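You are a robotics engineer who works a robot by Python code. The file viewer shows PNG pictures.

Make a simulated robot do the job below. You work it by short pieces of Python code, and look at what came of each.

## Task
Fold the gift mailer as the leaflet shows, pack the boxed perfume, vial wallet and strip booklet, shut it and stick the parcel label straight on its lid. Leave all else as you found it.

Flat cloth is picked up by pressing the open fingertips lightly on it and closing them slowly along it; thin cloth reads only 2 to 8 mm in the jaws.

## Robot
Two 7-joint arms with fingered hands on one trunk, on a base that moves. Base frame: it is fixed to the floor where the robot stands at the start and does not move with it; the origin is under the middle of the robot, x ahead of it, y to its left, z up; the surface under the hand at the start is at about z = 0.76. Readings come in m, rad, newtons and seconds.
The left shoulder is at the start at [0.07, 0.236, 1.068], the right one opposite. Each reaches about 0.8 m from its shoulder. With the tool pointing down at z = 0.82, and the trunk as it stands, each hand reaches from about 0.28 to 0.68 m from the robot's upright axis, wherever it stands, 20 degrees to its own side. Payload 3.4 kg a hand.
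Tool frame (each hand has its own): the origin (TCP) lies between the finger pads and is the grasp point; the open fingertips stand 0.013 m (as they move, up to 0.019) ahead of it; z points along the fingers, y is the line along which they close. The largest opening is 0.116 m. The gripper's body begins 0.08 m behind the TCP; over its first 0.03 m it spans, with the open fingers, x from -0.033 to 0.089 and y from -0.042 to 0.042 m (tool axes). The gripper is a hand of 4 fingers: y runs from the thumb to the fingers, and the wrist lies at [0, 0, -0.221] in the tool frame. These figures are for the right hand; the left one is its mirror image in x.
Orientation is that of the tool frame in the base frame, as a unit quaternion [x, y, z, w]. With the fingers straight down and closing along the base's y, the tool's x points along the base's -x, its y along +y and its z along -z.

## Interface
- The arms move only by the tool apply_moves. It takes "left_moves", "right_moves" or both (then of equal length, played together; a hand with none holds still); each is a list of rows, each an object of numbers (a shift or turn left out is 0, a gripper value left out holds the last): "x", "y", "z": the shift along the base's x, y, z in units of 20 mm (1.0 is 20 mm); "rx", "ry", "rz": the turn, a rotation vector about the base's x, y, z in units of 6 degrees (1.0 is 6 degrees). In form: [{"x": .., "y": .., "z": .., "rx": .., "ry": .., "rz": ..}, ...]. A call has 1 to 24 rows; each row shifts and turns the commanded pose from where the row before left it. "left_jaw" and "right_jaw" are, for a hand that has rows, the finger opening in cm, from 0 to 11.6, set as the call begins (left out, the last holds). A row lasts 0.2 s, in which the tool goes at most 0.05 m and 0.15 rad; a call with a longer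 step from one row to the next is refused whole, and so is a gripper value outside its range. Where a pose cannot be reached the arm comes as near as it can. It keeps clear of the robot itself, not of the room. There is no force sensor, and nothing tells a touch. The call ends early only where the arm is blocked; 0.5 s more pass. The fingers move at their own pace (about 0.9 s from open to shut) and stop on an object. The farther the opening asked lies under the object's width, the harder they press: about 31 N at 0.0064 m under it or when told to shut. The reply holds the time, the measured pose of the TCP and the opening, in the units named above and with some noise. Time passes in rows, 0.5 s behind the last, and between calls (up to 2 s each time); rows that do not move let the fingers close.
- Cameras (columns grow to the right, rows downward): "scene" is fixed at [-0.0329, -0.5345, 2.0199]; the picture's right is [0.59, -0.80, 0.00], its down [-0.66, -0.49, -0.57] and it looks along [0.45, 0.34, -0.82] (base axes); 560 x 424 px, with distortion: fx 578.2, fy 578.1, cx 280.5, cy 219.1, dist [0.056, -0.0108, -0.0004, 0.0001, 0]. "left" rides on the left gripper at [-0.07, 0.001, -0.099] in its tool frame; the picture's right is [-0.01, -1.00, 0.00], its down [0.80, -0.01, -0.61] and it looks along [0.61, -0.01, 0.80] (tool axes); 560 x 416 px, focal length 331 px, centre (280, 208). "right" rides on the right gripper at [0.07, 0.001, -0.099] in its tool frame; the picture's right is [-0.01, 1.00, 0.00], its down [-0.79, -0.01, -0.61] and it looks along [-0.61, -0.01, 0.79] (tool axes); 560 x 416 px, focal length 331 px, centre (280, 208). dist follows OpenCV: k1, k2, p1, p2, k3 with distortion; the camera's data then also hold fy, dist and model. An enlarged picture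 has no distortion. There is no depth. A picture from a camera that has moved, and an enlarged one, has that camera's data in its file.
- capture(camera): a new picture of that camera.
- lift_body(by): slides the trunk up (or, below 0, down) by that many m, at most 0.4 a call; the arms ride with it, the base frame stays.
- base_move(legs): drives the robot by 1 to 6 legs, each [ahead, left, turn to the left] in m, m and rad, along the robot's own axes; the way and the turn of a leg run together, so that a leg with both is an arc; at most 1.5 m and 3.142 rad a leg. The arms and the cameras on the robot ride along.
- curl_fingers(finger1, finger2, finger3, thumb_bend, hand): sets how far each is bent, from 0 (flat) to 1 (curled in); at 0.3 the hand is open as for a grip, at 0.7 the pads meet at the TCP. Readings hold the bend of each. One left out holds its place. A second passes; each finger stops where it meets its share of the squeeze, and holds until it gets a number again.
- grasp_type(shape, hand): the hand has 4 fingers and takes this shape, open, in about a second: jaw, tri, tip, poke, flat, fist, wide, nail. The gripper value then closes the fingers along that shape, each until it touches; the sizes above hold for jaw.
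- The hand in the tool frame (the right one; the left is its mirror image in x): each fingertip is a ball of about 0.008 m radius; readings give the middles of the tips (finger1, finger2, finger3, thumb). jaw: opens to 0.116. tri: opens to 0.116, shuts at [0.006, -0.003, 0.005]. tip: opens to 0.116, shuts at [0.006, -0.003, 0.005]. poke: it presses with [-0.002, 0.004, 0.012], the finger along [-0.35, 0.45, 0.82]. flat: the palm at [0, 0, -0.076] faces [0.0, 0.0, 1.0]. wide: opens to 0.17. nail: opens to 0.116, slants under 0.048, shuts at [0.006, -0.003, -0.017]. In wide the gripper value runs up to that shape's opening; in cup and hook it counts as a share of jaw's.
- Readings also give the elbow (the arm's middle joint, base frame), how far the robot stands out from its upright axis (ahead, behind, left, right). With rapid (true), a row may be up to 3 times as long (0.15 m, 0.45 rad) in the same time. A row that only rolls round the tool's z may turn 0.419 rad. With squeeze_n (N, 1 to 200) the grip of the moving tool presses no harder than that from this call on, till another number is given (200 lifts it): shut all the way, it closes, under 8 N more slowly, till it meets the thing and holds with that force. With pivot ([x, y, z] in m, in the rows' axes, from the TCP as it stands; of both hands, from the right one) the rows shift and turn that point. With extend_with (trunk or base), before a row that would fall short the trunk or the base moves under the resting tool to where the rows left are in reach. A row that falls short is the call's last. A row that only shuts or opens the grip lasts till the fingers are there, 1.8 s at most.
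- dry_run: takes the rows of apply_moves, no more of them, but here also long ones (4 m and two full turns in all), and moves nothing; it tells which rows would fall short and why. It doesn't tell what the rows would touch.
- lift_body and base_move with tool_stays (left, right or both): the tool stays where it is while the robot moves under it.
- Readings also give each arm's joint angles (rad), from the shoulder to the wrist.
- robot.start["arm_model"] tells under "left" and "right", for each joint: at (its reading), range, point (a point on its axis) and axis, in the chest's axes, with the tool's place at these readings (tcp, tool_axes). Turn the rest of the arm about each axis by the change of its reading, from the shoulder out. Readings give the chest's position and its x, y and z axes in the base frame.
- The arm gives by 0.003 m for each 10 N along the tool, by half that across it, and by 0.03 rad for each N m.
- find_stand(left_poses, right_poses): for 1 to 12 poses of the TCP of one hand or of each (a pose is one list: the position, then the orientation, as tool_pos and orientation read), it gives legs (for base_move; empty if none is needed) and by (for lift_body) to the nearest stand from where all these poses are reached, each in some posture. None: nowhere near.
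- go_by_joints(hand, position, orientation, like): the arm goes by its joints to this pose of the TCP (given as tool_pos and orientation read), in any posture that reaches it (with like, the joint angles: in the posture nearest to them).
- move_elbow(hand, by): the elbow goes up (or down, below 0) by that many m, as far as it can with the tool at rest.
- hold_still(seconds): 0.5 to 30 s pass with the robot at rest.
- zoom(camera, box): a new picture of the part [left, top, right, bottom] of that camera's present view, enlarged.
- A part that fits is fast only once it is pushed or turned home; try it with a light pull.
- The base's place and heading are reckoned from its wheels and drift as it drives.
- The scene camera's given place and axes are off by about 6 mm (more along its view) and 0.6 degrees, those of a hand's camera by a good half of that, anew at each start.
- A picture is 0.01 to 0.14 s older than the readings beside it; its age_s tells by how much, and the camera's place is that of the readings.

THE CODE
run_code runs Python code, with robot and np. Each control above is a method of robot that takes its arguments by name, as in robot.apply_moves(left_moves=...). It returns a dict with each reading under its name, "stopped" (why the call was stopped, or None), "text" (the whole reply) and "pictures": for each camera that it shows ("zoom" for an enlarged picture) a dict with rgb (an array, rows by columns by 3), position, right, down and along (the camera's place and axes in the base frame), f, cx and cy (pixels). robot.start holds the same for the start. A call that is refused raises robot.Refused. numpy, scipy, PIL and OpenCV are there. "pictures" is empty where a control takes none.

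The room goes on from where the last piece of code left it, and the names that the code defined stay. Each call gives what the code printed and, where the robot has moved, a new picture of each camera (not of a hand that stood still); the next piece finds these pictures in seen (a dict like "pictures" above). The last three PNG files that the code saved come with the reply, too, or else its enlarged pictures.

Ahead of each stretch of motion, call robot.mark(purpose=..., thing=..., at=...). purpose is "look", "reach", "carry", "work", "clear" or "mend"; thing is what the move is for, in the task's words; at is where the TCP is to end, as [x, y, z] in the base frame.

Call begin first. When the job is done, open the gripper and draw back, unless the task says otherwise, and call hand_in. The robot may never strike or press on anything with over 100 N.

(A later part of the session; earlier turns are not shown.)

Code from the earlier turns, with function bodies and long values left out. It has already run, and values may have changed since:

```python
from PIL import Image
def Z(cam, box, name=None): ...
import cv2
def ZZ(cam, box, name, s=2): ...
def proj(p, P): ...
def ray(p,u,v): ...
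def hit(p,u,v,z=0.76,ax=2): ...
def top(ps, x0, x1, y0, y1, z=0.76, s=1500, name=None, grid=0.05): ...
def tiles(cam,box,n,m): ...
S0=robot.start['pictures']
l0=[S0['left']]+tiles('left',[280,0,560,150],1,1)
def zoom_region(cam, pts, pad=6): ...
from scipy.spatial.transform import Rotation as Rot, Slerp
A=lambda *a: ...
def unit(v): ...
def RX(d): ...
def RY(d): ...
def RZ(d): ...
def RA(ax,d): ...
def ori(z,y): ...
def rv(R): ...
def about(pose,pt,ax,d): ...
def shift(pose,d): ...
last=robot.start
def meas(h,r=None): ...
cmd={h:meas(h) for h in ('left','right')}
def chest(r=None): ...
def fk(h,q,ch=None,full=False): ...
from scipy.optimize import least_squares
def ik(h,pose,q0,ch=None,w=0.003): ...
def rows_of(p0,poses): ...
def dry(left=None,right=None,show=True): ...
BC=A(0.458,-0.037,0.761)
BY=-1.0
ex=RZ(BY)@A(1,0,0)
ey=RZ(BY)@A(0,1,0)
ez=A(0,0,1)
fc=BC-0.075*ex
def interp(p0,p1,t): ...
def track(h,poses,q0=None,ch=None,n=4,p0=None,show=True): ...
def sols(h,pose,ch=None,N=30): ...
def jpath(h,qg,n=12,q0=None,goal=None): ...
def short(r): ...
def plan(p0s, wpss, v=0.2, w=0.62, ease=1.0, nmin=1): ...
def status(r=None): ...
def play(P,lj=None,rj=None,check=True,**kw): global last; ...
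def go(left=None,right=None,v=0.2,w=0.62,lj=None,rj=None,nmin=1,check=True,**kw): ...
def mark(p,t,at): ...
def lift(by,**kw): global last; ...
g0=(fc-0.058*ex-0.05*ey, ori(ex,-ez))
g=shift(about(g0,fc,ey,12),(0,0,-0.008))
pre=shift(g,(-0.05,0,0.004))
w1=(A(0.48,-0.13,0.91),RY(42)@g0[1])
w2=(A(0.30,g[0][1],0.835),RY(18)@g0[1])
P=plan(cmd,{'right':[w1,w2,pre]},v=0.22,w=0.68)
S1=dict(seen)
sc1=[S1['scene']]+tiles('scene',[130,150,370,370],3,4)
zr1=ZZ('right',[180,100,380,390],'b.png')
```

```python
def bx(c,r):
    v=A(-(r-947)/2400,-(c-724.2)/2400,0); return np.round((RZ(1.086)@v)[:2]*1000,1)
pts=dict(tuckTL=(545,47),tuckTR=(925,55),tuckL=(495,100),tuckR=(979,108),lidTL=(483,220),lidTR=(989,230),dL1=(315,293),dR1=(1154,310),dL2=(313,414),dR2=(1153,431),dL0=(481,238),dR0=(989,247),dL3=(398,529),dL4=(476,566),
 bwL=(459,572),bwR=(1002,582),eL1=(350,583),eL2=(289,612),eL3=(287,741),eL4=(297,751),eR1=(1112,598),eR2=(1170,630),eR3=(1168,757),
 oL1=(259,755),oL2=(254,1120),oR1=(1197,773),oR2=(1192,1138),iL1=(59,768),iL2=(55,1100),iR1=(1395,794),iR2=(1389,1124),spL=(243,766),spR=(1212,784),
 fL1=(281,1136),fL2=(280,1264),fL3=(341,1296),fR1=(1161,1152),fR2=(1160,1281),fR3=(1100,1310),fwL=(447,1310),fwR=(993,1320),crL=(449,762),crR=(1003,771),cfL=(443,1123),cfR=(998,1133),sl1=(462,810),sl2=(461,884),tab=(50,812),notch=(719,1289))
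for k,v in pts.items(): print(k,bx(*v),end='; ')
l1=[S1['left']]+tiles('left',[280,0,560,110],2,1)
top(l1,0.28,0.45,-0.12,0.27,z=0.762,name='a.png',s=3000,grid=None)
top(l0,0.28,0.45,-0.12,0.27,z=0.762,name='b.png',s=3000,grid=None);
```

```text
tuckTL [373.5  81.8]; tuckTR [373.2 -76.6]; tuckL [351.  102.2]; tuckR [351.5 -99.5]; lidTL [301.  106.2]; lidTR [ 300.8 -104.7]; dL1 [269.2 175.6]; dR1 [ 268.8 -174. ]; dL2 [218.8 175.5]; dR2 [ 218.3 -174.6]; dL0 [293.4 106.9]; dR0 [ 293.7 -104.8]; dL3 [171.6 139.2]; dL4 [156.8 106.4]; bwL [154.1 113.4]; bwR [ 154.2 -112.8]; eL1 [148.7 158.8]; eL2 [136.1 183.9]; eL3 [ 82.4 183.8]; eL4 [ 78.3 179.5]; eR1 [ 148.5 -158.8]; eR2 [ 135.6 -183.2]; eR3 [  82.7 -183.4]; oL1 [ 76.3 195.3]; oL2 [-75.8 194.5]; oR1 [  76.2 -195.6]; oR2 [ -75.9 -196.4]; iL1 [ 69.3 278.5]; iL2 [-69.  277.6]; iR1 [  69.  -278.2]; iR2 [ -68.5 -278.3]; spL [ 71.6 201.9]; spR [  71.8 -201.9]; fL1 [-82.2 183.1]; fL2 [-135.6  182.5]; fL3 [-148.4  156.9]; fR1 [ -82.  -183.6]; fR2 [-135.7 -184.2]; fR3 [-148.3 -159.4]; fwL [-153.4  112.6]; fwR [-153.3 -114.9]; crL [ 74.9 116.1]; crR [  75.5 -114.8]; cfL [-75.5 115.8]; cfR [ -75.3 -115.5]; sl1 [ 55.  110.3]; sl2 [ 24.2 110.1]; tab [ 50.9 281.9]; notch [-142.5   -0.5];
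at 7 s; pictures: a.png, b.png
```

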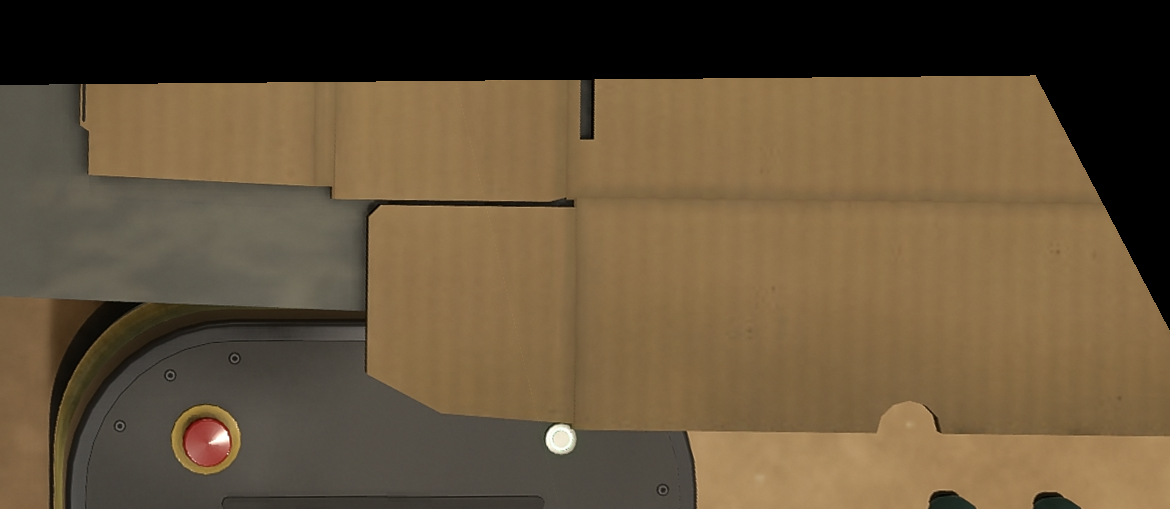

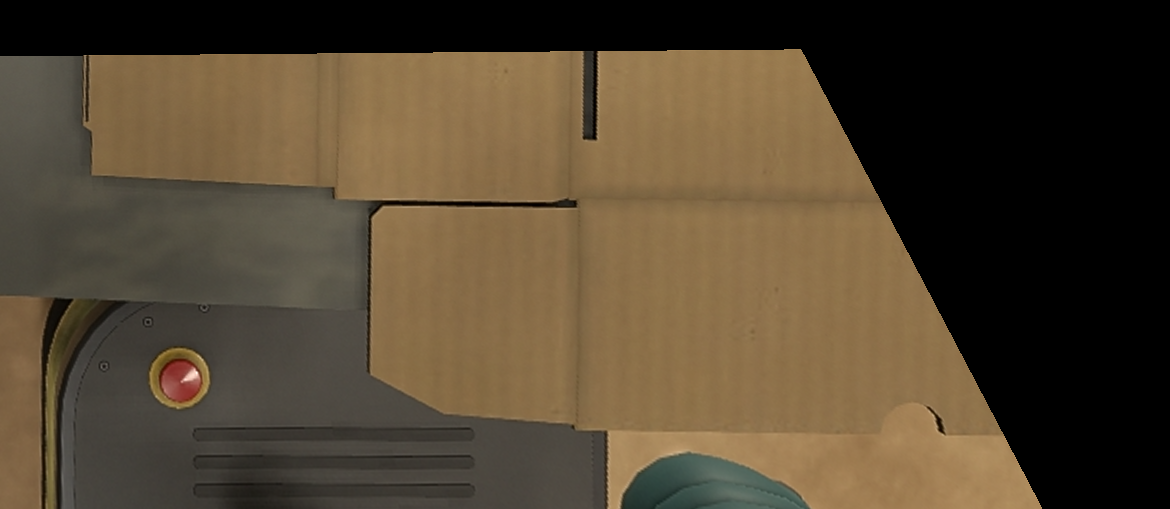

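```python
CAL={'scene':np.zeros(6),'left':np.zeros(6),'right':np.zeros(6)}
def cor(p,cam,c=None):
    c=CAL[cam] if c is None else c
    M=np.stack([p['right'],p['down'],p['along']],1)
    q=dict(p); M2=M@Rot.from_rotvec(c[:3]).as_matrix()
    q['right'],q['down'],q['along']=M2[:,0],M2[:,1],M2[:,2]; q['position']=np.asarray(p['position'])+M@c[3:]
    return q
def nop(p): return {k:v for k,v in p.items() if k!='rgb'}
OBS=[]
def add_top(cam,p,x1,y1,s,z,lst):
    for (c,r),b in lst:
        P=A(x1-r/s,y1-c/s,z); OBS.append((cam,nop(p),proj(p,P),A(b[0],b[1],b[2] if len(b)>2 else 0)/1000))
add_top('scene',S1['scene'],0.87,0.27,2400,0.762,[((483,220),(301,105.4)),((989,230),(301,-105.4)),((315,293),(269,174.9)),((1154,310),(269,-174.9)),((459,572),(154.1,113.2)),((1002,582),(154.1,-113.2)),((59,768),(69,278.2)),((55,1100),(-69,278.2)),((1395,794),(69,-278.2)),((1389,1124),(-69,-278.2)),((280,1264),(-135.7,183.5)),((1160,1281),(-135.7,-183.5)),((462,810),(55,110)),((989.5,820),(55,-110)),((459,1074),(-55,110)),((986.5,1084),(-55,-110))])
add_top('right',S0['right'],0.87,0.2,2500,0.763,[((341,282),(301,105.4)),((863,287),(301,-105.4)),((1033,366),(269,-174.9)),((1032,492),(218.5,-174.9)),((316,641),(154.1,113.2)),((878,648),(154.1,-113.2)),((141,685),(135.7,183.5)),((1052,695),(135.7,-183.5)),((319,887),(55,110)),((866,893),(55,-110)),((1080,843),(76,-195.5))])
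add_top('left',S1['left'],0.45,0.27,3000,0.762,[((89,175),(-69,278.2)),((332,198),(-76,195.5)),((367,374),(-135.7,183.5)),((587,139),(-55,110)),((573,429),(-153.4,113.5)),((910,402),(-142.5,0))])
add_top('left',S0['left'],0.45,0.27,3000,0.762,[((92,175),(-69,278.2)),((335,198),(-76,195.5)),((370,375),(-135.7,183.5)),((590,139),(-55,110)),((576,430),(-153.4,113.5))])
for uv,b in [((566,775),(-135.7,183.5,0)),((571,428),(-153.4,12,0)),((567,338),(-153.4,-12,0))]:
    OBS.append(('right',nop(zr1),A(*uv)/2,A(*b)/1000))
zl0=nop(S0['left'])
SIL=[]
pr=meas('right')
for tip,uvs in [((.019,-.033,.0045),[(350,115),(290,63)]),((.019,.033,.0045),[(779,120),(842,59)]),((-.019,-.033,.0045),[(384,368),(332,316)]),((-.019,.033,.0045),[(744,367),(797,313)])]:
    for uv in uvs: SIL.append(('right',nop(zr1),A(*uv)/2,pr[0]+pr[1]@A(*tip)))
pl=meas('left',robot.start)
for tip,uvs in [((-.019,.066,.005),[(205,252),(257,297)]),((-.019,-.066,.005),[(940,258),(893,303)]),((.019,.066,.005),[(268,418),(302,455)]),((.019,-.066,.005),[(878,422),(840,460)])]:
    for uv in uvs: SIL.append(('left',zl0,A(*uv)/2,pl[0]+pl[1]@A(*tip)))
def resid(x):
    c={'scene':x[5:11],'left':x[11:17],'right':x[17:23]}; out=[]
    for cam,p,uv,b in OBS:
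        P=x[:3]+RZ(x[3])@b*x[4]; q=cor(p,cam,c[cam]); o,d=ray(q,*uv)
        e=(P-o)-d*((P-o)@d); out+=list(e/(0.0006 if cam=='scene' else 0.0012))
    for cam,p,uv,P in SIL:
        o,d=ray(cor(p,cam,c[cam]),*uv); out.append((np.linalg.norm(np.cross(P-o,d))-0.008)/0.0006)
    out+=list(c['scene'][:3]/0.008)+list(c['scene'][3:]/A(.006,.006,.012))
    for h in ('left','right'): out+=list(c[h][:3]/0.005)+list(c[h][3:]/0.003)
    return np.array(out)
x0=np.r_[BC,BY,1,np.zeros(18)]
s=least_squares(resid,x0); x=s.x
print(x[:5]); print(x[5:].reshape(3,6)); print(np.sqrt(np.mean(s.fun**2)),np.abs(s.fun).max())
print(np.sqrt(np.diag(np.linalg.inv(s.jac.T@s.jac)))[:5])
CAL={'scene':x[5:11],'left':x[11:17],'right':x[17:23]}
BC=x[:3].copy(); BY=x[3]; SC=x[4]
```

```text
[ 0.4606 -0.0366  0.7619 -0.7833  0.996 ]
[[-0.006  -0.0014 -0.0032 -0.0038  0.0033 -0.0047]
 [ 0.0005  0.0051  0.0038 -0.0044 -0.0018 -0.0038]
 [-0.0034  0.0031  0.0035 -0.0024 -0.0003  0.0008]]
0.41067995083978925 1.4555846223864943
[0.0007 0.0008 0.0007 0.1421 0.0024]
at 7 s; pictures: none, as the robot has not moved
```

```python
def mir(poly): return [(x,-y) for x,y in poly]
ear=[(78,113.3),(78.3,179.5),(82.3,183.5),(135.7,183.5),(148.5,158.5),(151.5,113.3)]
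dust=[(156.8,105.4),(161,122),(171.6,139),(195,159.5),(218.5,174.9),(269,174.9),(293.5,105.4)]
PAN={ # name:(parent, hinge point, axis (positive folds up), polygon)
 'base':(None,None,None,[(75,115.5),(75,-115.5),(-75,-115.5),(-75,115.5)]),
 'F':('base',(-75,0),(0,1,0),[(-75,113.3),(-153.4,113.3),(-153.4,12),(-142.5,0),(-153.4,-12),(-153.4,-113.3),(-75,-113.3)]),
 'B':('base',(75,0),(0,-1,0),[(75,113.3),(154.1,113.3),(154.1,-113.3),(75,-113.3)]),
 'lid':('B',(154.1,0),(0,-1,0),[(154.1,105.4),(301,105.4),(301,-105.4),(154.1,-105.4)]),
 'tuck':('lid',(301,0),(0,-1,0),[(301,100.8),(351,100.8),(366,94),(373.4,79),(373.4,-79),(366,-94),(351,-100.8),(301,-100.8)])}
for sd,sg in (('L',1),('R',-1)):
    m=(lambda p:p) if sg>0 else mir
    PAN['eF'+sd]=('F',(0,113.3*sg),(sg,0,0),m([(-x,y) for x,y in ear]))
    PAN['eB'+sd]=('B',(0,113.3*sg),(sg,0,0),m(ear))
    PAN['d'+sd]=('lid',(0,105.4*sg),(sg,0,0),m(dust))
    PAN['o'+sd]=('base',(0,115.5*sg),(sg,0,0),m([(75,115.5),(76,195.5),(-76,195.5),(-75,115.5)]))
    PAN['s'+sd]=('o'+sd,(0,195.5*sg),(sg,0,0),m([(71.7,195.5),(71.7,201.9),(-71.7,201.9),(-71.7,195.5)]))
    PAN['i'+sd]=('s'+sd,(0,201.9*sg),(sg,0,0),m([(71.7,201.9),(69,278.2),(-69,278.2),(-71.7,201.9)]))
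KS=0.997e-3
ST={'x':BC[0],'y':BC[1],'z':0.7608,'yaw':BY,'roll':0,'pitch':0}
def frame(n,st):
    if n=='base': return RZ(st['yaw'])@RY(st['pitch'])@RX(st['roll']),A(st['x'],st['y'],st['z'])
    par,hp,ax,_=PAN[n]; R,t=frame(par,st); H=A(hp[0],hp[1],0)*KS; Ri=RA(ax,st.get(n,0))
    return R@Ri, t+R@(H-Ri@H)
def bp(n,x,y,z=0,st=None):
    R,t=frame(n,st or ST); return t+R@(A(x,y,z)*KS)
def overlay(p,cam,st=None,name=None,s=2,only=None,col=(0,255,0)):
    st=st or ST; q=cor(p,cam); im=cv2.resize(p['rgb'],None,fx=s,fy=s,interpolation=cv2.INTER_CUBIC).copy()
    for n in PAN:
        if only and n not in only: continue
        P=np.array([bp(n,x,y,0,st) for x,y in PAN[n][3]])
        for a,b in zip(P,np.roll(P,-1,0)):
            L=a+(b-a)*np.linspace(0,1,13)[:,None]; uv=proj(q,L)*s-0.5
            ok=((L-q['position'])@q['along']>0.02)&(np.abs(uv).max(1)<5000)
            for i in range(12):
                if ok[i] and ok[i+1]: cv2.line(im,tuple(np.round(uv[i]*8).astype(int)),tuple(np.round(uv[i+1]*8).astype(int)),col,1,cv2.LINE_AA,3)
    if name: Image.fromarray(im).save(name)
    return im
ex=RZ(BY)@A(1,0,0); ey=RZ(BY)@A(0,1,0)
fc=bp('base',-75,0)
RD=ori(-ez,A(0,1,0))
Rl=RZ(BY)@RX(-20)@RD
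pressL=(bp('base',8,78)+A(0,0,0.0012+0.0154),Rl)
g0=(fc-0.057*ex-0.05*ey, ori(ex,-ez))
g=shift(about(g0,fc,ey,12),(0,0,-0.008))
print(g[0],pressL[0])
mark('reach','gift mailer base and front wall',pressL[0])
go(left=[(A(0.46,0.075,0.87),Rl),shift(pressL,(0,0,0.005))],right=[interp(cmd['right'],g,0.5),g],v=[0.22,0.12],lj=0)
status(); print(last['left_fingertips'])
```

```text
[ 0.3294 -0.0848  0.7647] [0.4696 0.041  0.7774]
left [0.4687 0.0385 0.7839] err mm [-0.9 -2.5  1.5] deg [-0.   0.1  0.1] w 0.0002 q [ 1.25  0.54 -1.72  1.54 -1.64  0.96 -0.61] elb [0.3  0.35 1.09]
right [ 0.328  -0.0854  0.765 ] err mm [-1.4 -0.6  0.3] deg [-0.   0.1 -0.1] w 0.0498 q [ 0.37  0.55 -1.86  1.84 -1.09 -1.68 -1.19] elb [ 0.15 -0.35  0.94]
stopped None t 11.1 chest [0.0022, 0.0004, 1.1759] base [-0.0016, -0.0011, -0.0]
[[-0.019, 0.0107, 0.0054], [0.0184, 0.0113, 0.005], [0.0196, -0.0084, 0.0044], [-0.0191, -0.004, 0.0045]]
at 11 s; pictures: scene, right, left
```

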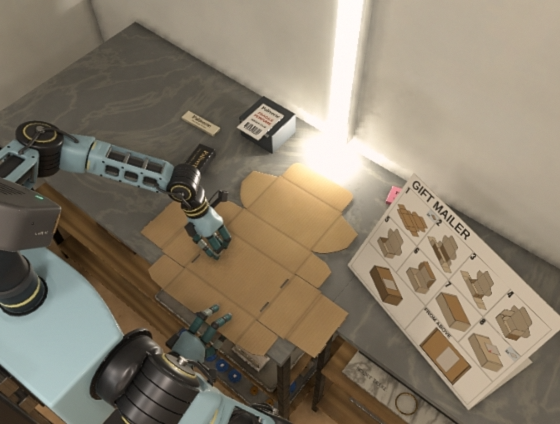

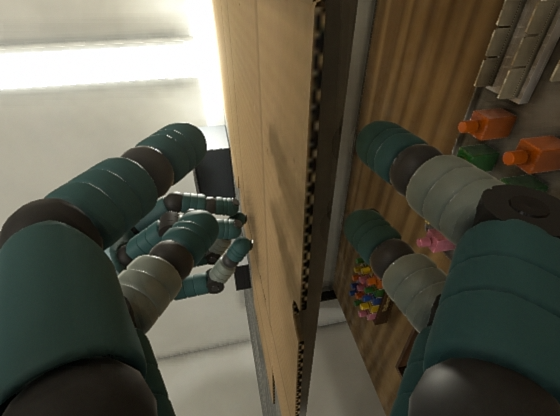

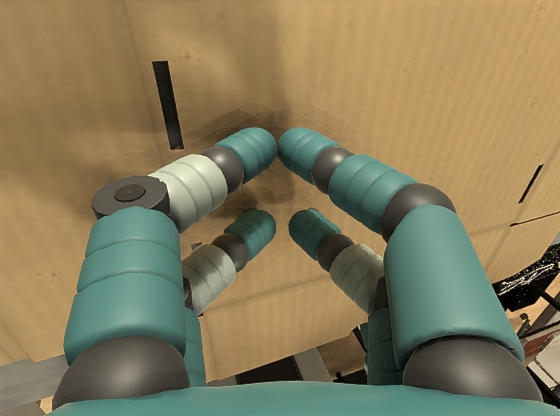

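```python
def toolpt(p,cam,pose,uv,xt):
    o,d=ray(cor(p,cam),*uv); o=pose[1].T@(o-pose[0]); d=pose[1].T@d
    return np.round((o+d*(xt-o[0])/d[0])*1000,1)
for uv in [(460,385),(422,215),(335,168),(298,146)]: print('shut',toolpt(seen['left'],'left',meas('left'),uv,-0.019))
for uv in [(470,395),(513,235),(482,168),(475,150)]: print('open',toolpt(S0['left'],'left',meas('left',robot.start),uv,-0.019))
overlay(seen['left'],'left',name='a.png')
mark('work','fold front wall up',about(g0,fc,ey,55)[0])
def wallgrip(a,ha):
    return (about(g0,fc,ey,a)[0], RA(ey,ha)@g0[1])
go(left=[shift(cmd['left'],(0,0,-0.008))],right=[wallgrip(6,12)],v=0.03,rj=0,nmin=4,squeeze_n=12)
status(); print(last['left_fingertips'],last['right_fingertips'])
go(right=[wallgrip(a,12+(a-6)*0.82) for a in np.linspace(6,55,6)[1:]],w=0.45)
status(); print(last['left_fingertips'],last['right_fingertips'])
```

```text
shut [-19.  -24.8 -75.6]
shut [-19.  -34.  -31.2]
shut [-19.  -13.9  -6.6]
shut [-19.   -2.5   9.1]
open [-19.  -26.4 -78.6]
open [-19.  -55.1 -40.7]
open [-19.  -63.7  -7.6]
open [-19.  -67.5   5.3]
left [0.4693 0.04   0.7791] err mm [-0.3 -1.   4.7] deg [ 0.2 -0.1  0.1] w 0.0002 q [ 1.24  0.53 -1.72  1.52 -1.65  0.96 -0.62] elb [0.31 0.35 1.09]
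right [ 0.3256 -0.0851  0.7688] err mm [-2.9 -0.3  2. ] deg [-0.   0.1 -0.1] w 0.0122 q [ 0.37  0.55 -1.86  1.85 -1.09 -1.68 -1.2 ] elb [ 0.15 -0.36  0.94]
stopped None t 12.5 chest [0.0023, -0.0002, 1.1751] base [-0.0016, -0.0011, -0.0]
[[-0.0188, 0.0071, 0.0046], [0.0187, 0.006, 0.0042], [0.0191, -0.0038, 0.0044], [-0.0195, -0.0039, 0.0051]] [[0.0191, 0.0147, 0.0049], [-0.0193, 0.0148, 0.0058], [-0.0189, -0.0156, 0.0039], [0.0189, -0.0124, 0.0046]]
left [0.4712 0.04   0.7799] err mm [ 1.6 -1.   5.5] deg [-0.  -0.3  0. ] w 0.0002 q [ 1.24  0.53 -1.72  1.52 -1.64  0.96 -0.63] elb [0.3  0.35 1.09]
right [ 0.3475 -0.0865  0.8075] err mm [-5.  -1.3  0. ] deg [-0.2  0.4  0.4] w 0.0002 q [ 0.53  0.69 -1.48  2.32 -0.07 -1.63 -1.64] elb [ 0.19 -0.39  0.98]
stopped None t 15.2 chest [0.0013, -0.0005, 1.1789] base [-0.0016, -0.0011, -0.0]
[[-0.0188, 0.0071, 0.0046], [0.019, 0.0056, 0.0039], [0.0191, -0.0038, 0.0044], [-0.0195, -0.0039, 0.0051]] [[0.0191, 0.0109, 0.0037], [-0.0185, 0.012, 0.0052], [-0.019, -0.0022, 0.0023], [0.0184, -0.0023, 0.0031]]
at 15 s; pictures: scene, right, left, a.png
```

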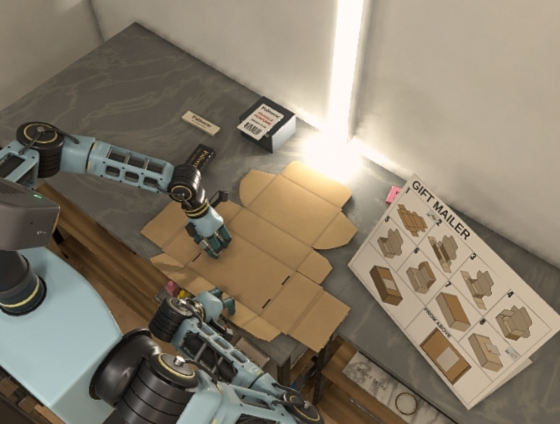

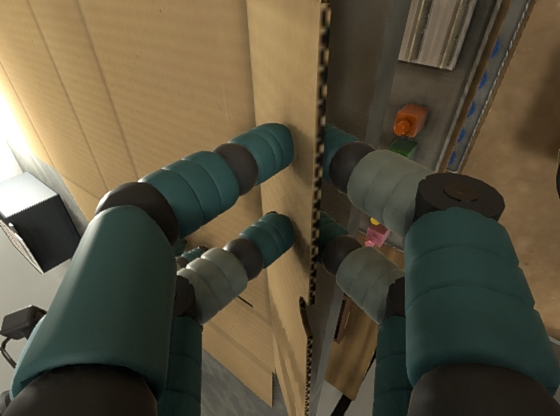

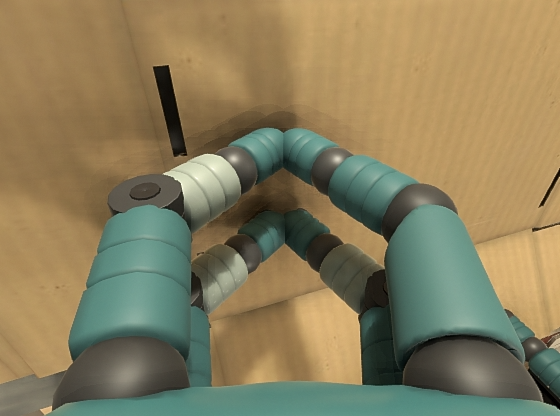

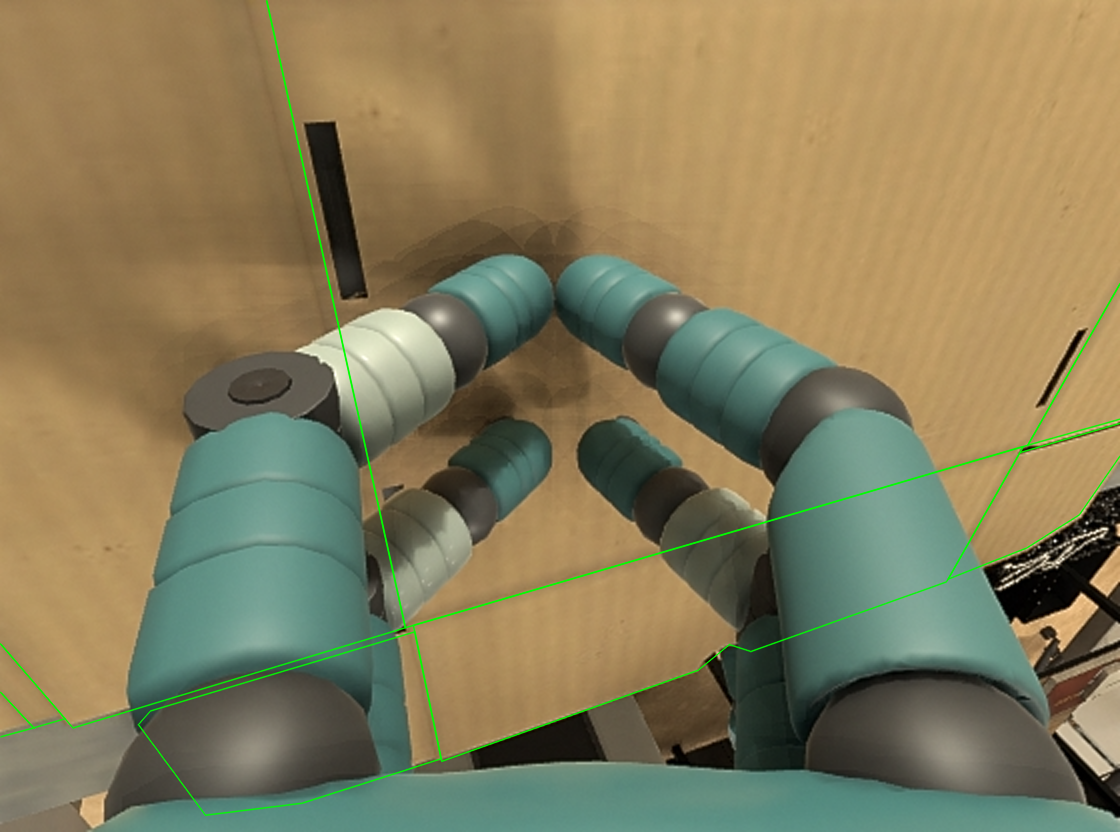

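```python
def Zb(cam,pts,pad=10):
    p=cor(robot.capture(camera=cam)['pictures'][cam],cam)
    uv=proj(p,np.array(pts)); l,t=uv.min(0)-pad; r,b=uv.max(0)+pad
    return Z(cam,[int(max(l,0)),int(max(t,0)),int(min(r,560)),int(min(b,416))])
def allpts(st=None,only=None): return [bp(n,x,y,0,st) for n in PAN if not only or n in only for x,y in PAN[n][3]]
ST['F']=55
zs=Zb('scene',allpts()); overlay(zs,'scene',name='a.png')
overlay(seen['right'],'right',name='b.png'); overlay(seen['left'],'left',name='c.png');
```

```text
at 15 s; pictures: a.png, b.png, c.png
```

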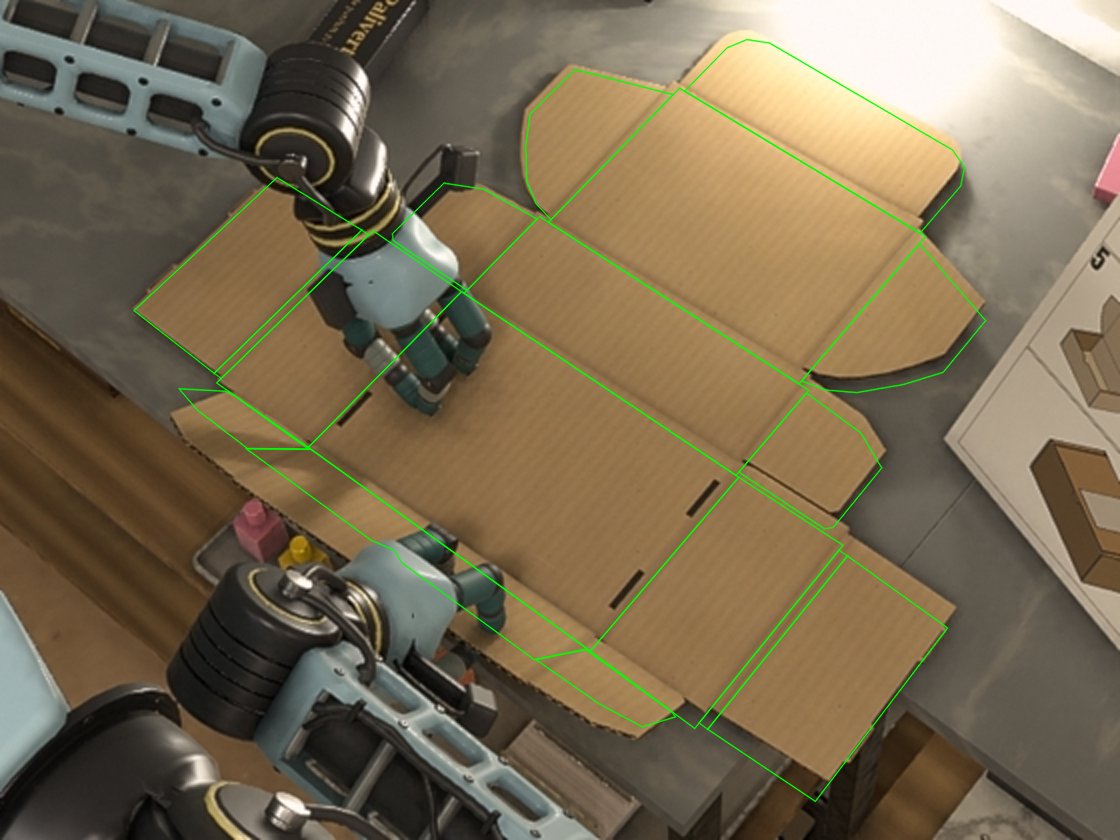

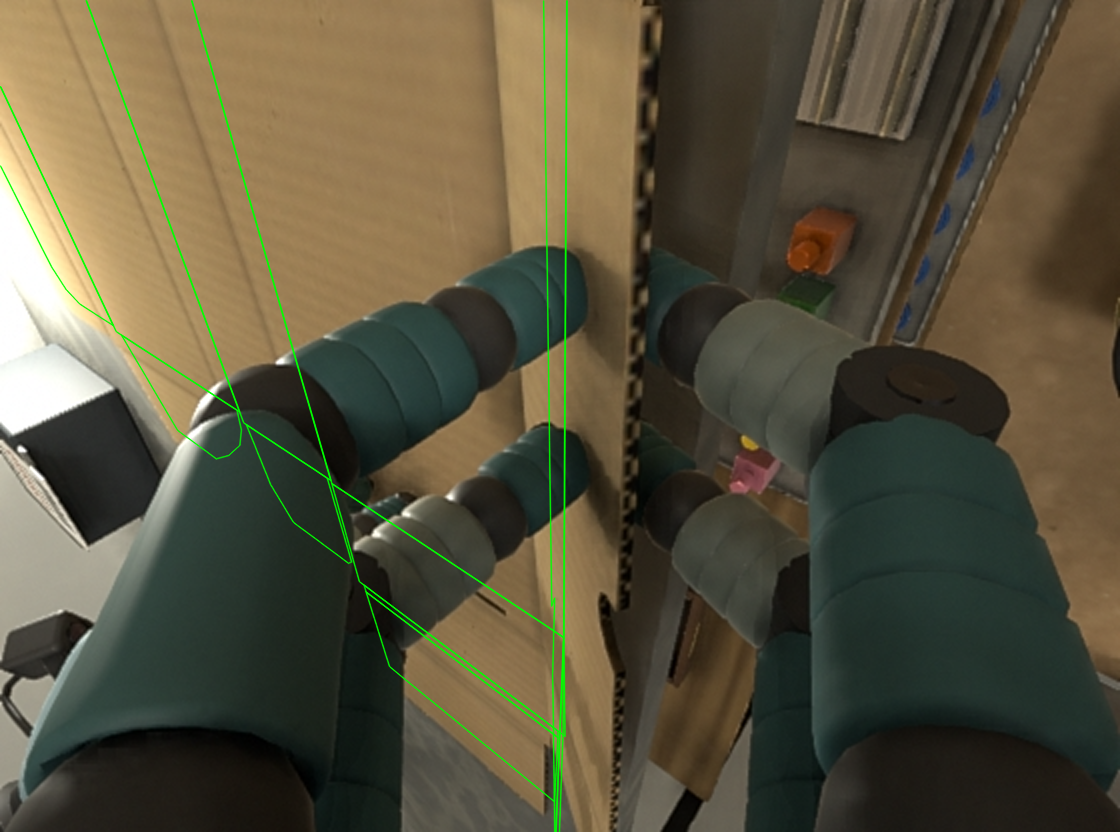

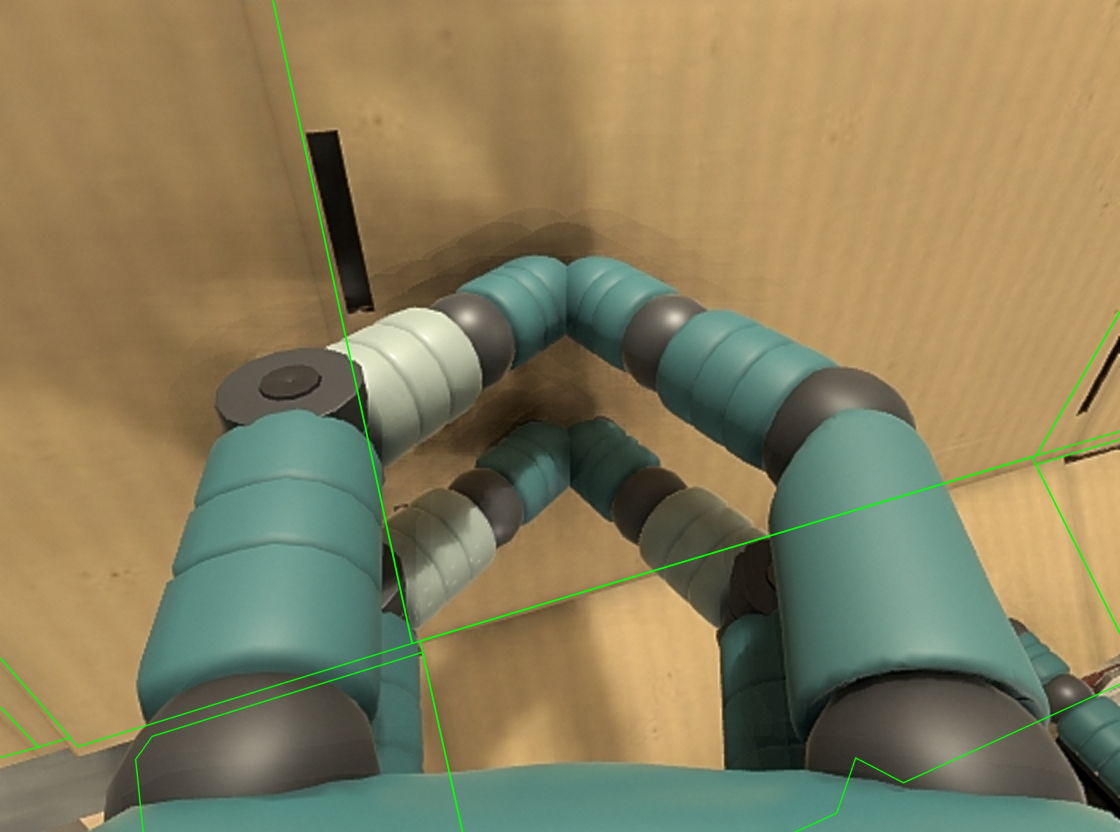

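```python
def fit(obs,free,st=None,prior=None,show=True):
    # obs: (pic,cam,scale,[(u,v,panel,x,y) or (u,v,panel,x,y,x2,y2) for a point on a line])
    st=dict(st or ST); sg={'x':.03,'y':.03,'z':.01,'yaw':10,'roll':10,'pitch':10}
    if prior: sg.update(prior)
    x0=np.array([st.get(k,0) for k in free],float); sd=np.array([sg.get(k,30) for k in free])
    rays=[(ray(cor(p,cam),o[0]/s,o[1]/s),o) for p,cam,s,l in obs for o in l]
    def res(x):
        s2=dict(st); s2.update(zip(free,x)); out=[]
        for (o,d),ob in rays:
            P=bp(ob[2],ob[3],ob[4],0,s2)
            if len(ob)==7:
                n=unit(np.cross(bp(ob[2],ob[5],ob[6],0,s2)-P,d)); out.append(((P-o)@n)*n)
            else: out.append((P-o)-d*((P-o)@d))
        return np.array(out)
    s=least_squares(lambda x:np.r_[res(x).ravel()/0.0012,(x-x0)/sd],x0,x_scale=sd,loss='soft_l1')
    st.update(zip(free,map(float,s.x)))
    if show:
        e=np.sqrt(np.diag(np.linalg.inv(s.jac.T@s.jac)))
        print({k:(round(st[k],4 if k in 'xyz' else 1),round(float(v),4 if k in 'xyz' else 1)) for k,v in zip(free,e)}); print('res mm',np.round(np.linalg.norm(res(s.x),axis=1)*1000,1))
    return st
ST=fit([(zs,'scene',2,[(956,607,'iR',69,-278.2),(828,781,'iR',-69,-278.2),(850,527,'oR',76,-195.5),(133,310,'iL',-69,278.2),(985,303,'dR',269,-174.9),(569,66,'dL',269,174.9),(922,219,'lid',301,-105.4),(886,451,'eBR',135.7,-183.5),(171,414,'eFL',-135.7,183.5),(637,737,'eFR',-148.5,-158.5),(716,482,'base',55,-110),(613,607,'base',-55,-110)]),
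 (seen['left'],'left',2,[(322,131,'base',55,110),(360,311,'base',24.2,110),(1082,411,'base',-55,-110)]),
 (seen['right'],'right',2,[(493,5,'base',-75,0,-75,50),(512,230,'base',-75,0,-75,50),(650,100,'F',-153.4,0,-153.4,50),(624,608,'F',-153.4,-12)])],
 ['x','y','z','yaw','roll','pitch','F','B','oL','oR'])
tp=meas('right'); tips=[tp[0]+tp[1]@A(*t) for t in last['right_fingertips']]
R_,t_=frame('F',ST); print([(R_.T@(t-t_)*1000).round(1) for t in tips])
```

```text
{'x': (0.4659, 0.0006), 'y': (-0.0362, 0.0005), 'z': (0.7657, 0.0012), 'yaw': (0.7, 0.1), 'roll': (-1.0, 0.4), 'pitch': (2.9, 0.9), 'F': (34.2, 1.6), 'B': (2.8, 1.5), 'oL': (0.1, 1.2), 'oR': (-0.6, 1.1)}
res mm [ 0.4  2.   1.   0.5  0.9  0.9  1.   0.5  2.3 26.1  1.5  0.7  0.9  1.1  1.9  2.   1.7  0.1  1.1]
[array([-132. ,  -68.4,   -9. ]), array([-130.6,  -30.8,   -9.6]), array([-129.6,  -30.6,    4.9]), array([-129.1,  -68. ,    3.9])]
at 15 s; pictures: none, as the robot has not moved
```

```python
ST.update(z=0.7608,roll=0,pitch=0,B=0,oL=0,oR=0)
ex=RZ(0.3)@A(1,0,0); ey=RZ(0.3)@A(0,1,0)
fc=bp('base',-75,-50)
print(fc,cmd['right'][0])
R0=ori(ex,-ez)
def wallgrip(a,ha,r=0.0575,dz=0): return (fc+RA(ey,a)@(-r*ex)+A(0.002,0,dz), RA(ey,ha)@R0)
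mark('work','fold front wall up',wallgrip(120,108)[0])
go(right=[wallgrip(a,ha) for a,ha in [(58,60),(72,70),(88,82),(104,95),(120,108)]],w=0.42)
status(); print(last['right_fingertips'])
pA=robot.capture(camera='right')['pictures']['right']; pAl=robot.capture(camera='left')['pictures']['left']
go(right=[wallgrip(105,99),wallgrip(90,90)],w=0.4,rj=3.0,nmin=5)
status(); print(last['right_fingertips'])
ST['F']=120; overlay(pA,'right',name='a.png'); overlay(pAl,'left',name='b.png')
ST['F']=90; overlay(robot.capture(camera='right')['pictures']['right'],'right',name='c.png');
```

```text
[ 0.3917 -0.0869  0.7608] [ 0.3525 -0.0852  0.8075]
left [0.4701 0.0391 0.7771] err mm [ 0.5 -1.9  2.7] deg [-0.  -0.1 -0. ] w 0.0002 q [ 1.23  0.53 -1.72  1.51 -1.65  0.95 -0.63] elb [0.3  0.35 1.09]
right [ 0.4206 -0.0845  0.8204] err mm [-1.9  2.2  9.8] deg [0.5 0.2 0.7] w 0.0015 q [ 0.89  0.37 -1.1   1.46  1.18 -1.84 -2.21] elb [ 0.28 -0.31  1.02]
stopped None t 18.5 chest [0.0002, -0.0007, 1.1787] base [-0.0016, -0.0011, -0.0]
[[0.0191, 0.0109, 0.0037], [-0.0189, 0.0138, 0.0053], [-0.0183, -0.001, 0.0022], [0.0183, -0.0028, 0.0029]]
left [0.4695 0.0402 0.7789] err mm [-0.1 -0.8  4.5] deg [-0. -0. -0.] w 0.0002 q [ 1.23  0.53 -1.72  1.52 -1.65  0.95 -0.62] elb [0.31 0.35 1.09]
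right [ 0.3928 -0.0872  0.8186] err mm [-0.9 -0.3  0.3] deg [0.2 0.1 0. ] w 0.0288 q [ 0.78  0.56 -1.15  1.92  0.94 -1.72 -1.98] elb [ 0.25 -0.36  1.01]
stopped None t 20.9 chest [0.0029, -0.0008, 1.1788] base [-0.0016, -0.0011, -0.0]
[[0.0188, 0.0218, 0.0052], [-0.0193, 0.0228, 0.005], [-0.0192, -0.0227, 0.0055], [0.0189, -0.0232, 0.0054]]
at 21 s; pictures: scene, right, a.png, b.png, c.png
```

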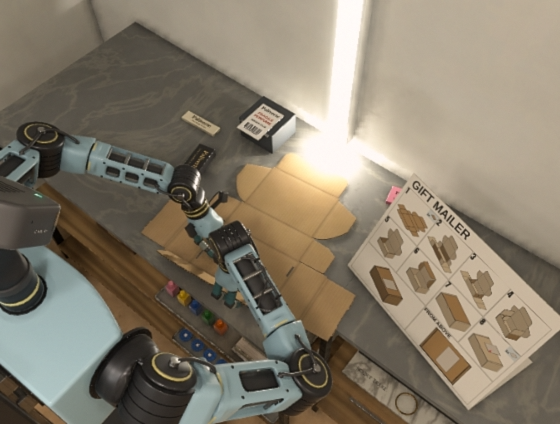

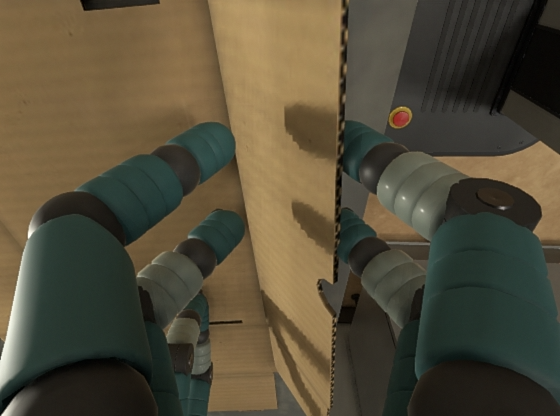

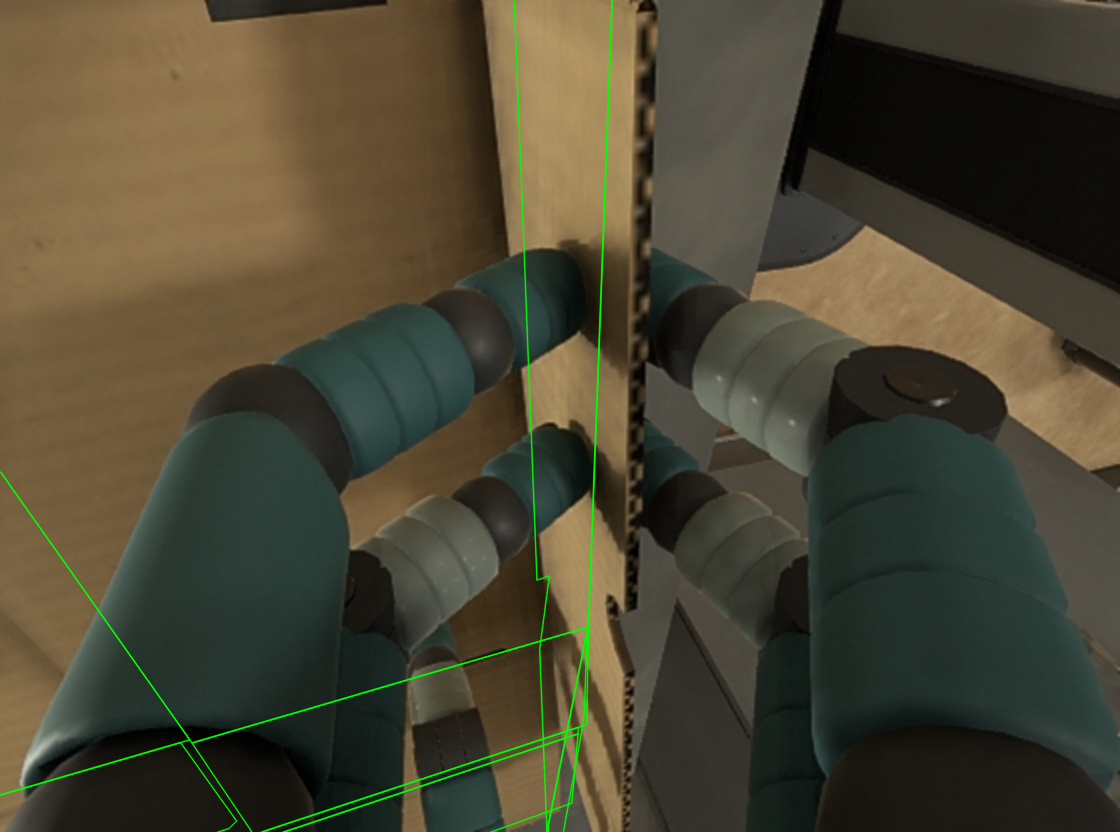

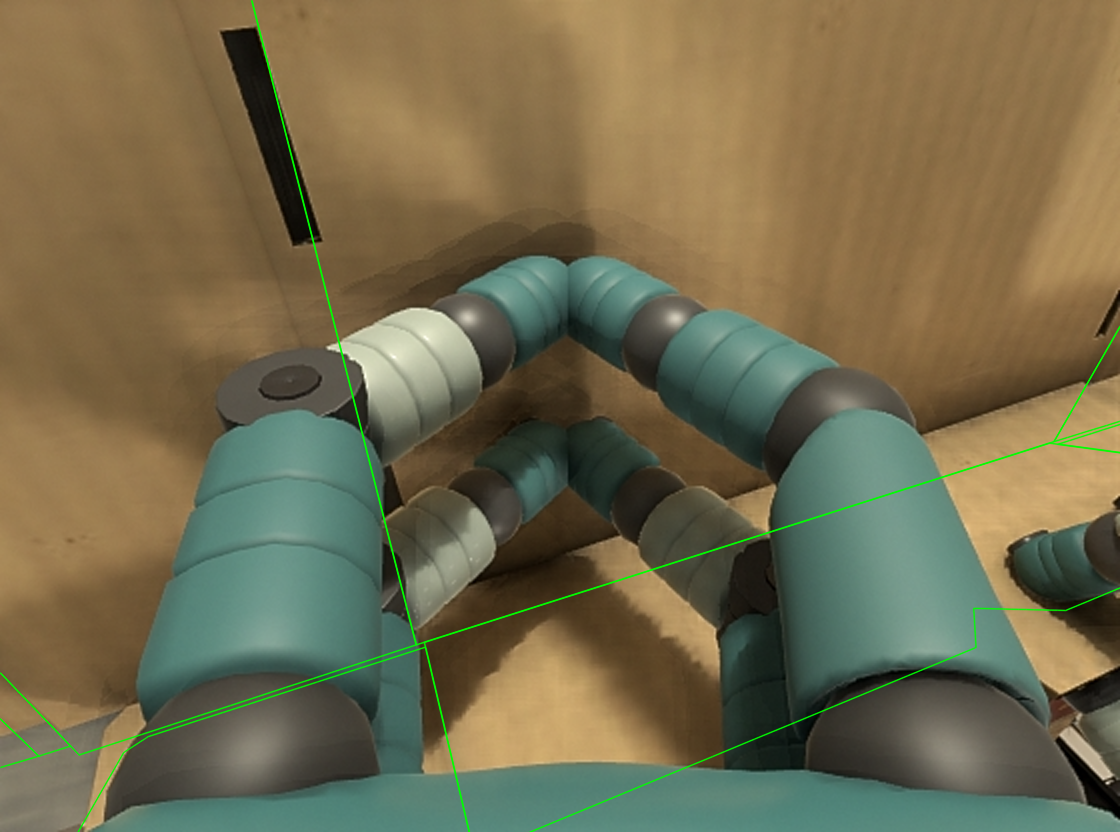

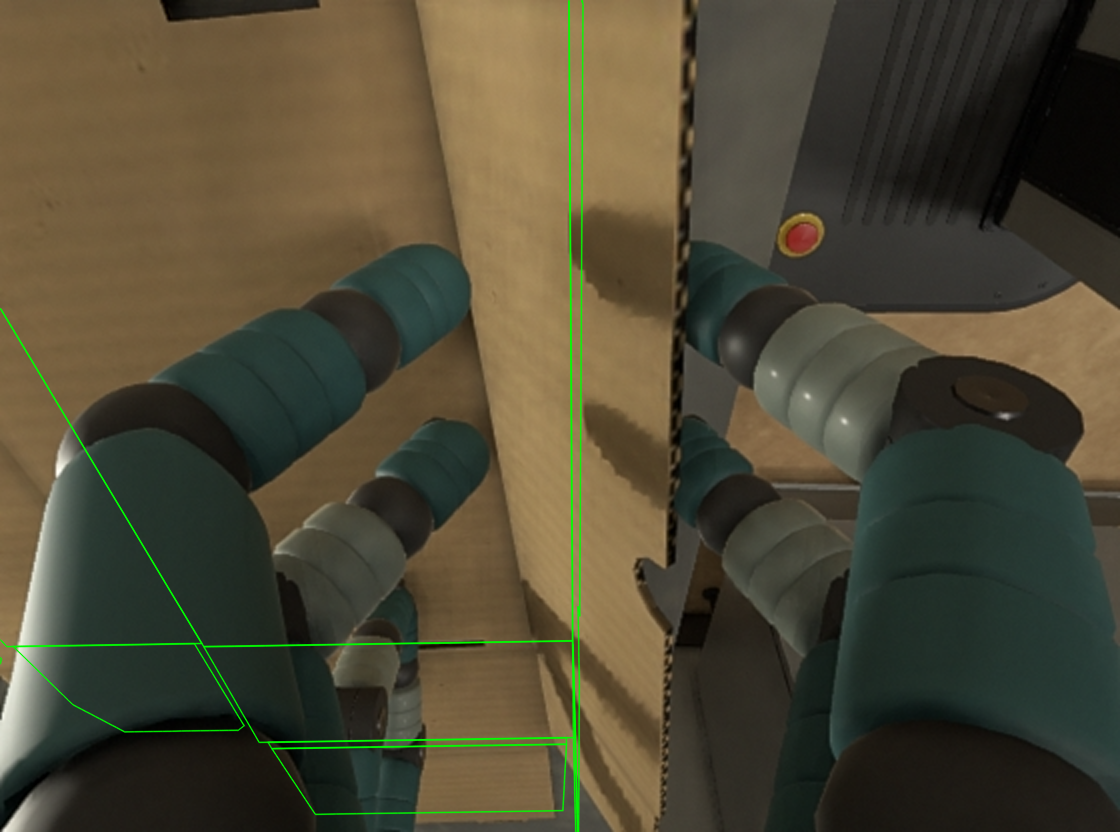

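```python
ST['F']=60
zs=Zb('scene',allpts(),pad=14); Image.fromarray(cv2.resize(zs['rgb'],None,fx=2,fy=2,interpolation=cv2.INTER_CUBIC)).save('a.png')
def big(p,name,s=2): Image.fromarray(cv2.resize(p['rgb'],None,fx=s,fy=s,interpolation=cv2.INTER_CUBIC)).save(name); return p
def cap(cam): return robot.capture(camera=cam)['pictures'][cam]
pl=big(cap('left'),'b.png'); pr=cap('right')
stA=fit([(pAl,'left',2,[(238,29,'base',55,110),(307,243,'base',24.2,110),(1103,336,'base',-55,-110),(925,434,'base',-75,0,-75,50),(1100,382,'base',-75,0,-75,50),(730,498,'base',-75,0,-75,50)]),
 (pA,'right',2,[(484,5,'base',-75,0,-75,50),(508,240,'base',-75,0,-75,50),(645,100,'F',-153.4,0,-153.4,50),(630,608,'F',-153.4,-12),(630,676,'F',-153.4,12),(505,651,'base',-55,110)])],['x','y','yaw','F'])
```

```text
{'x': (0.4866, 0.0006), 'y': (-0.0301, 0.0008), 'yaw': (3.7, 0.3), 'F': (91.2, 0.7)}
res mm [1.5 1.1 1.1 0.4 1.8 1.  0.7 1.1 0.4 0.4 0.9 1.4]
at 21 s; pictures: a.png, b.png
```

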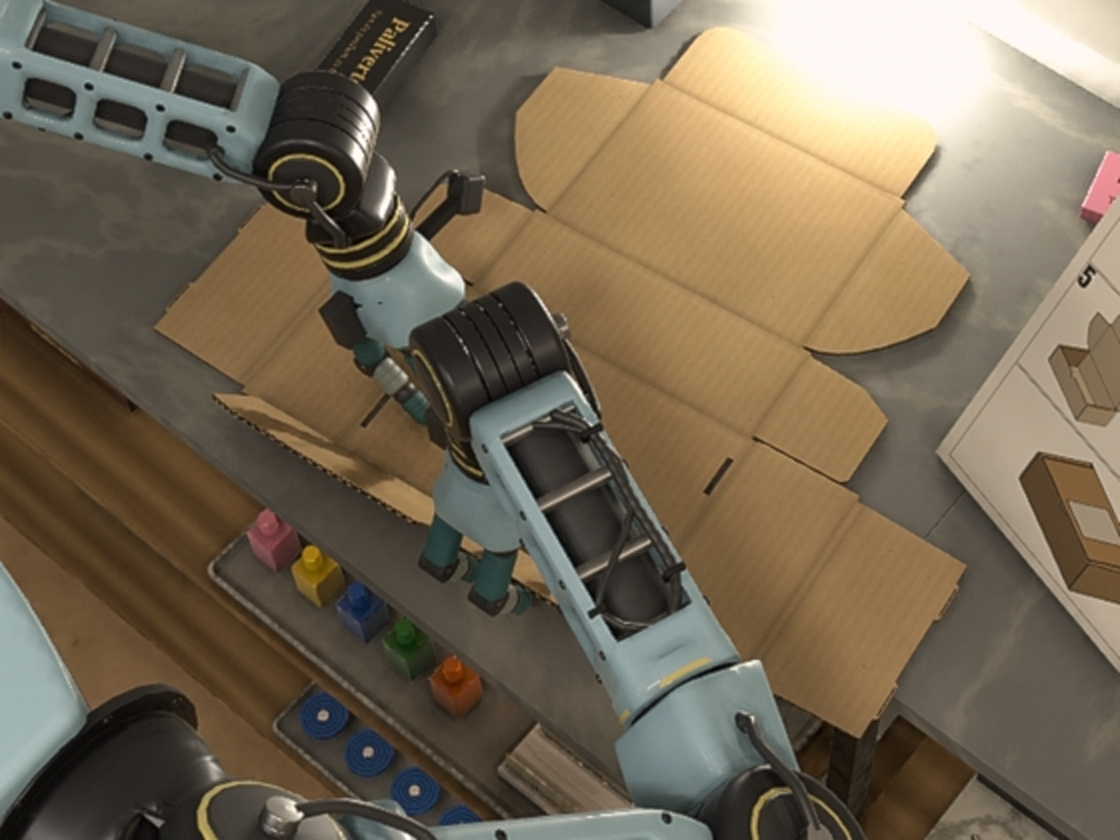

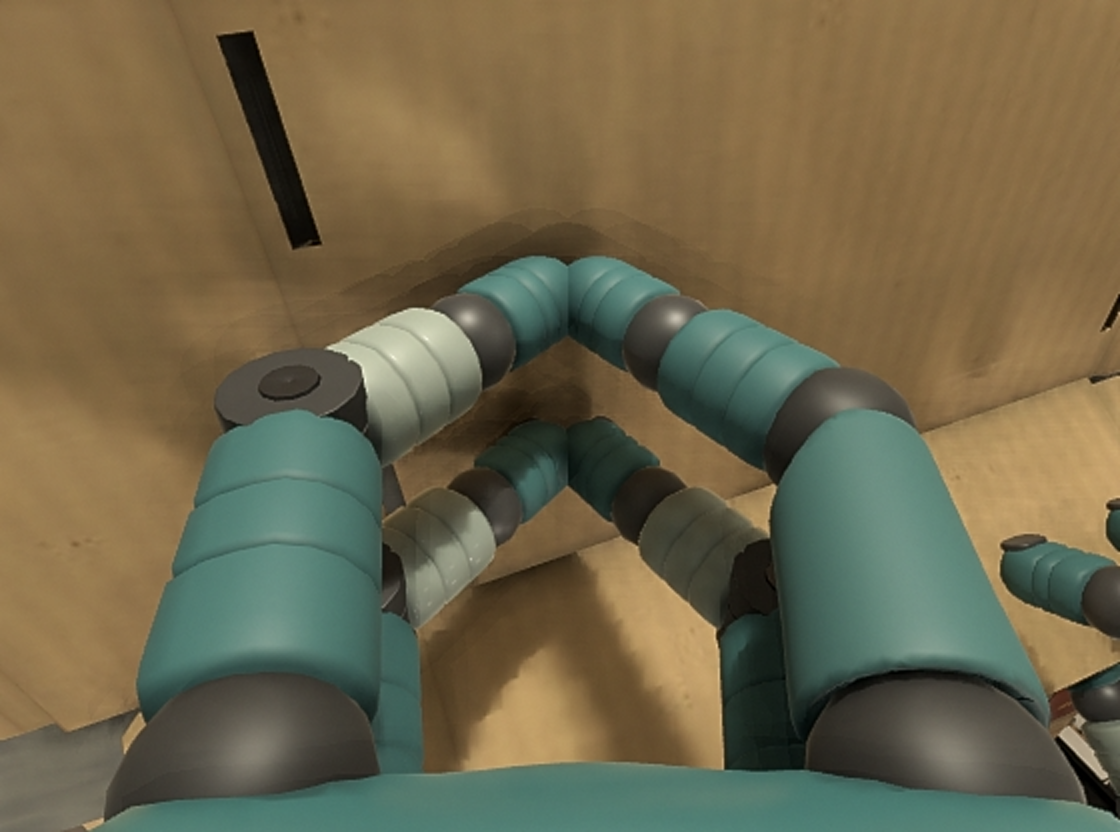

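```python
ST=fit([(zs,'scene',2,[(965,568,'iR',69,-278.2),(866,736,'iR',-69,-278.2),(858,494,'oR',76,-195.5),(155,328,'iL',-69,278.2),(969,276,'dR',269,-174.9),(556,68,'dL',269,174.9),(903,198,'lid',301,-105.4),(887,422,'eBR',135.7,-183.5),(214,395,'eFL',-135.7,183.5),(730,460,'base',55,-110),(363,426,'base',-55,110)]),
 (pl,'left',2,[(236,33,'base',55,110),(306,246,'base',24.2,110),(1108,331,'base',-55,-110),(925,432,'base',-75,0,-75,50),(730,498,'base',-75,0,-75,50)]),
 (pr,'right',2,[(417,5,'base',-75,0,-75,50),(455,235,'base',-75,0,-75,50),(522,580,'base',-75,0,-75,50),(688,100,'F',-153.4,0,-153.4,50),(671,566,'F',-153.4,-12),(669,632,'F',-153.4,12),(483,643,'base',-55,110)])],['x','y','yaw','F'])
def tips(h,r=None):
    r=r or last; tp=meas(h,r); return [tp[0]+tp[1]@A(*t) for t in r[h+'_fingertips']]
def inpanel(n,P,st=None):
    R_,t_=frame(n,st or ST); return (R_.T@(np.asarray(P)-t_)/KS).round(1)
print([inpanel('F',t) for t in tips('right')]); print([inpanel('base',t) for t in tips('left')])
ZZ('right',[300,90,420,290],'a.png');
```

```text
{'x': (0.4869, 0.0004), 'y': (-0.031, 0.0004), 'yaw': (4.5, 0.1), 'F': (58.2, 0.7)}
res mm [2.6 3.9 1.1 0.9 1.6 1.  2.3 1.6 2.1 1.6 0.2 0.7 0.6 1.5 0.1 0.6 2.2 3.2 2.4 0.3 1.7 1.2 3.4]
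[array([-144.4,  -66. ,  -11.9]), array([-143.8,  -27.8,  -10.2]), array([-119.3,  -31.2,   28.2]), array([-120.5,  -69.4,   26.2])]
[array([ 7.4, 75.9, 11.4]), array([-30.4,  78.2,  12.5]), array([-31.4,  69.3,  15.3]), array([ 7.2, 65.4, 14.7])]
at 21 s; pictures: a.png
```

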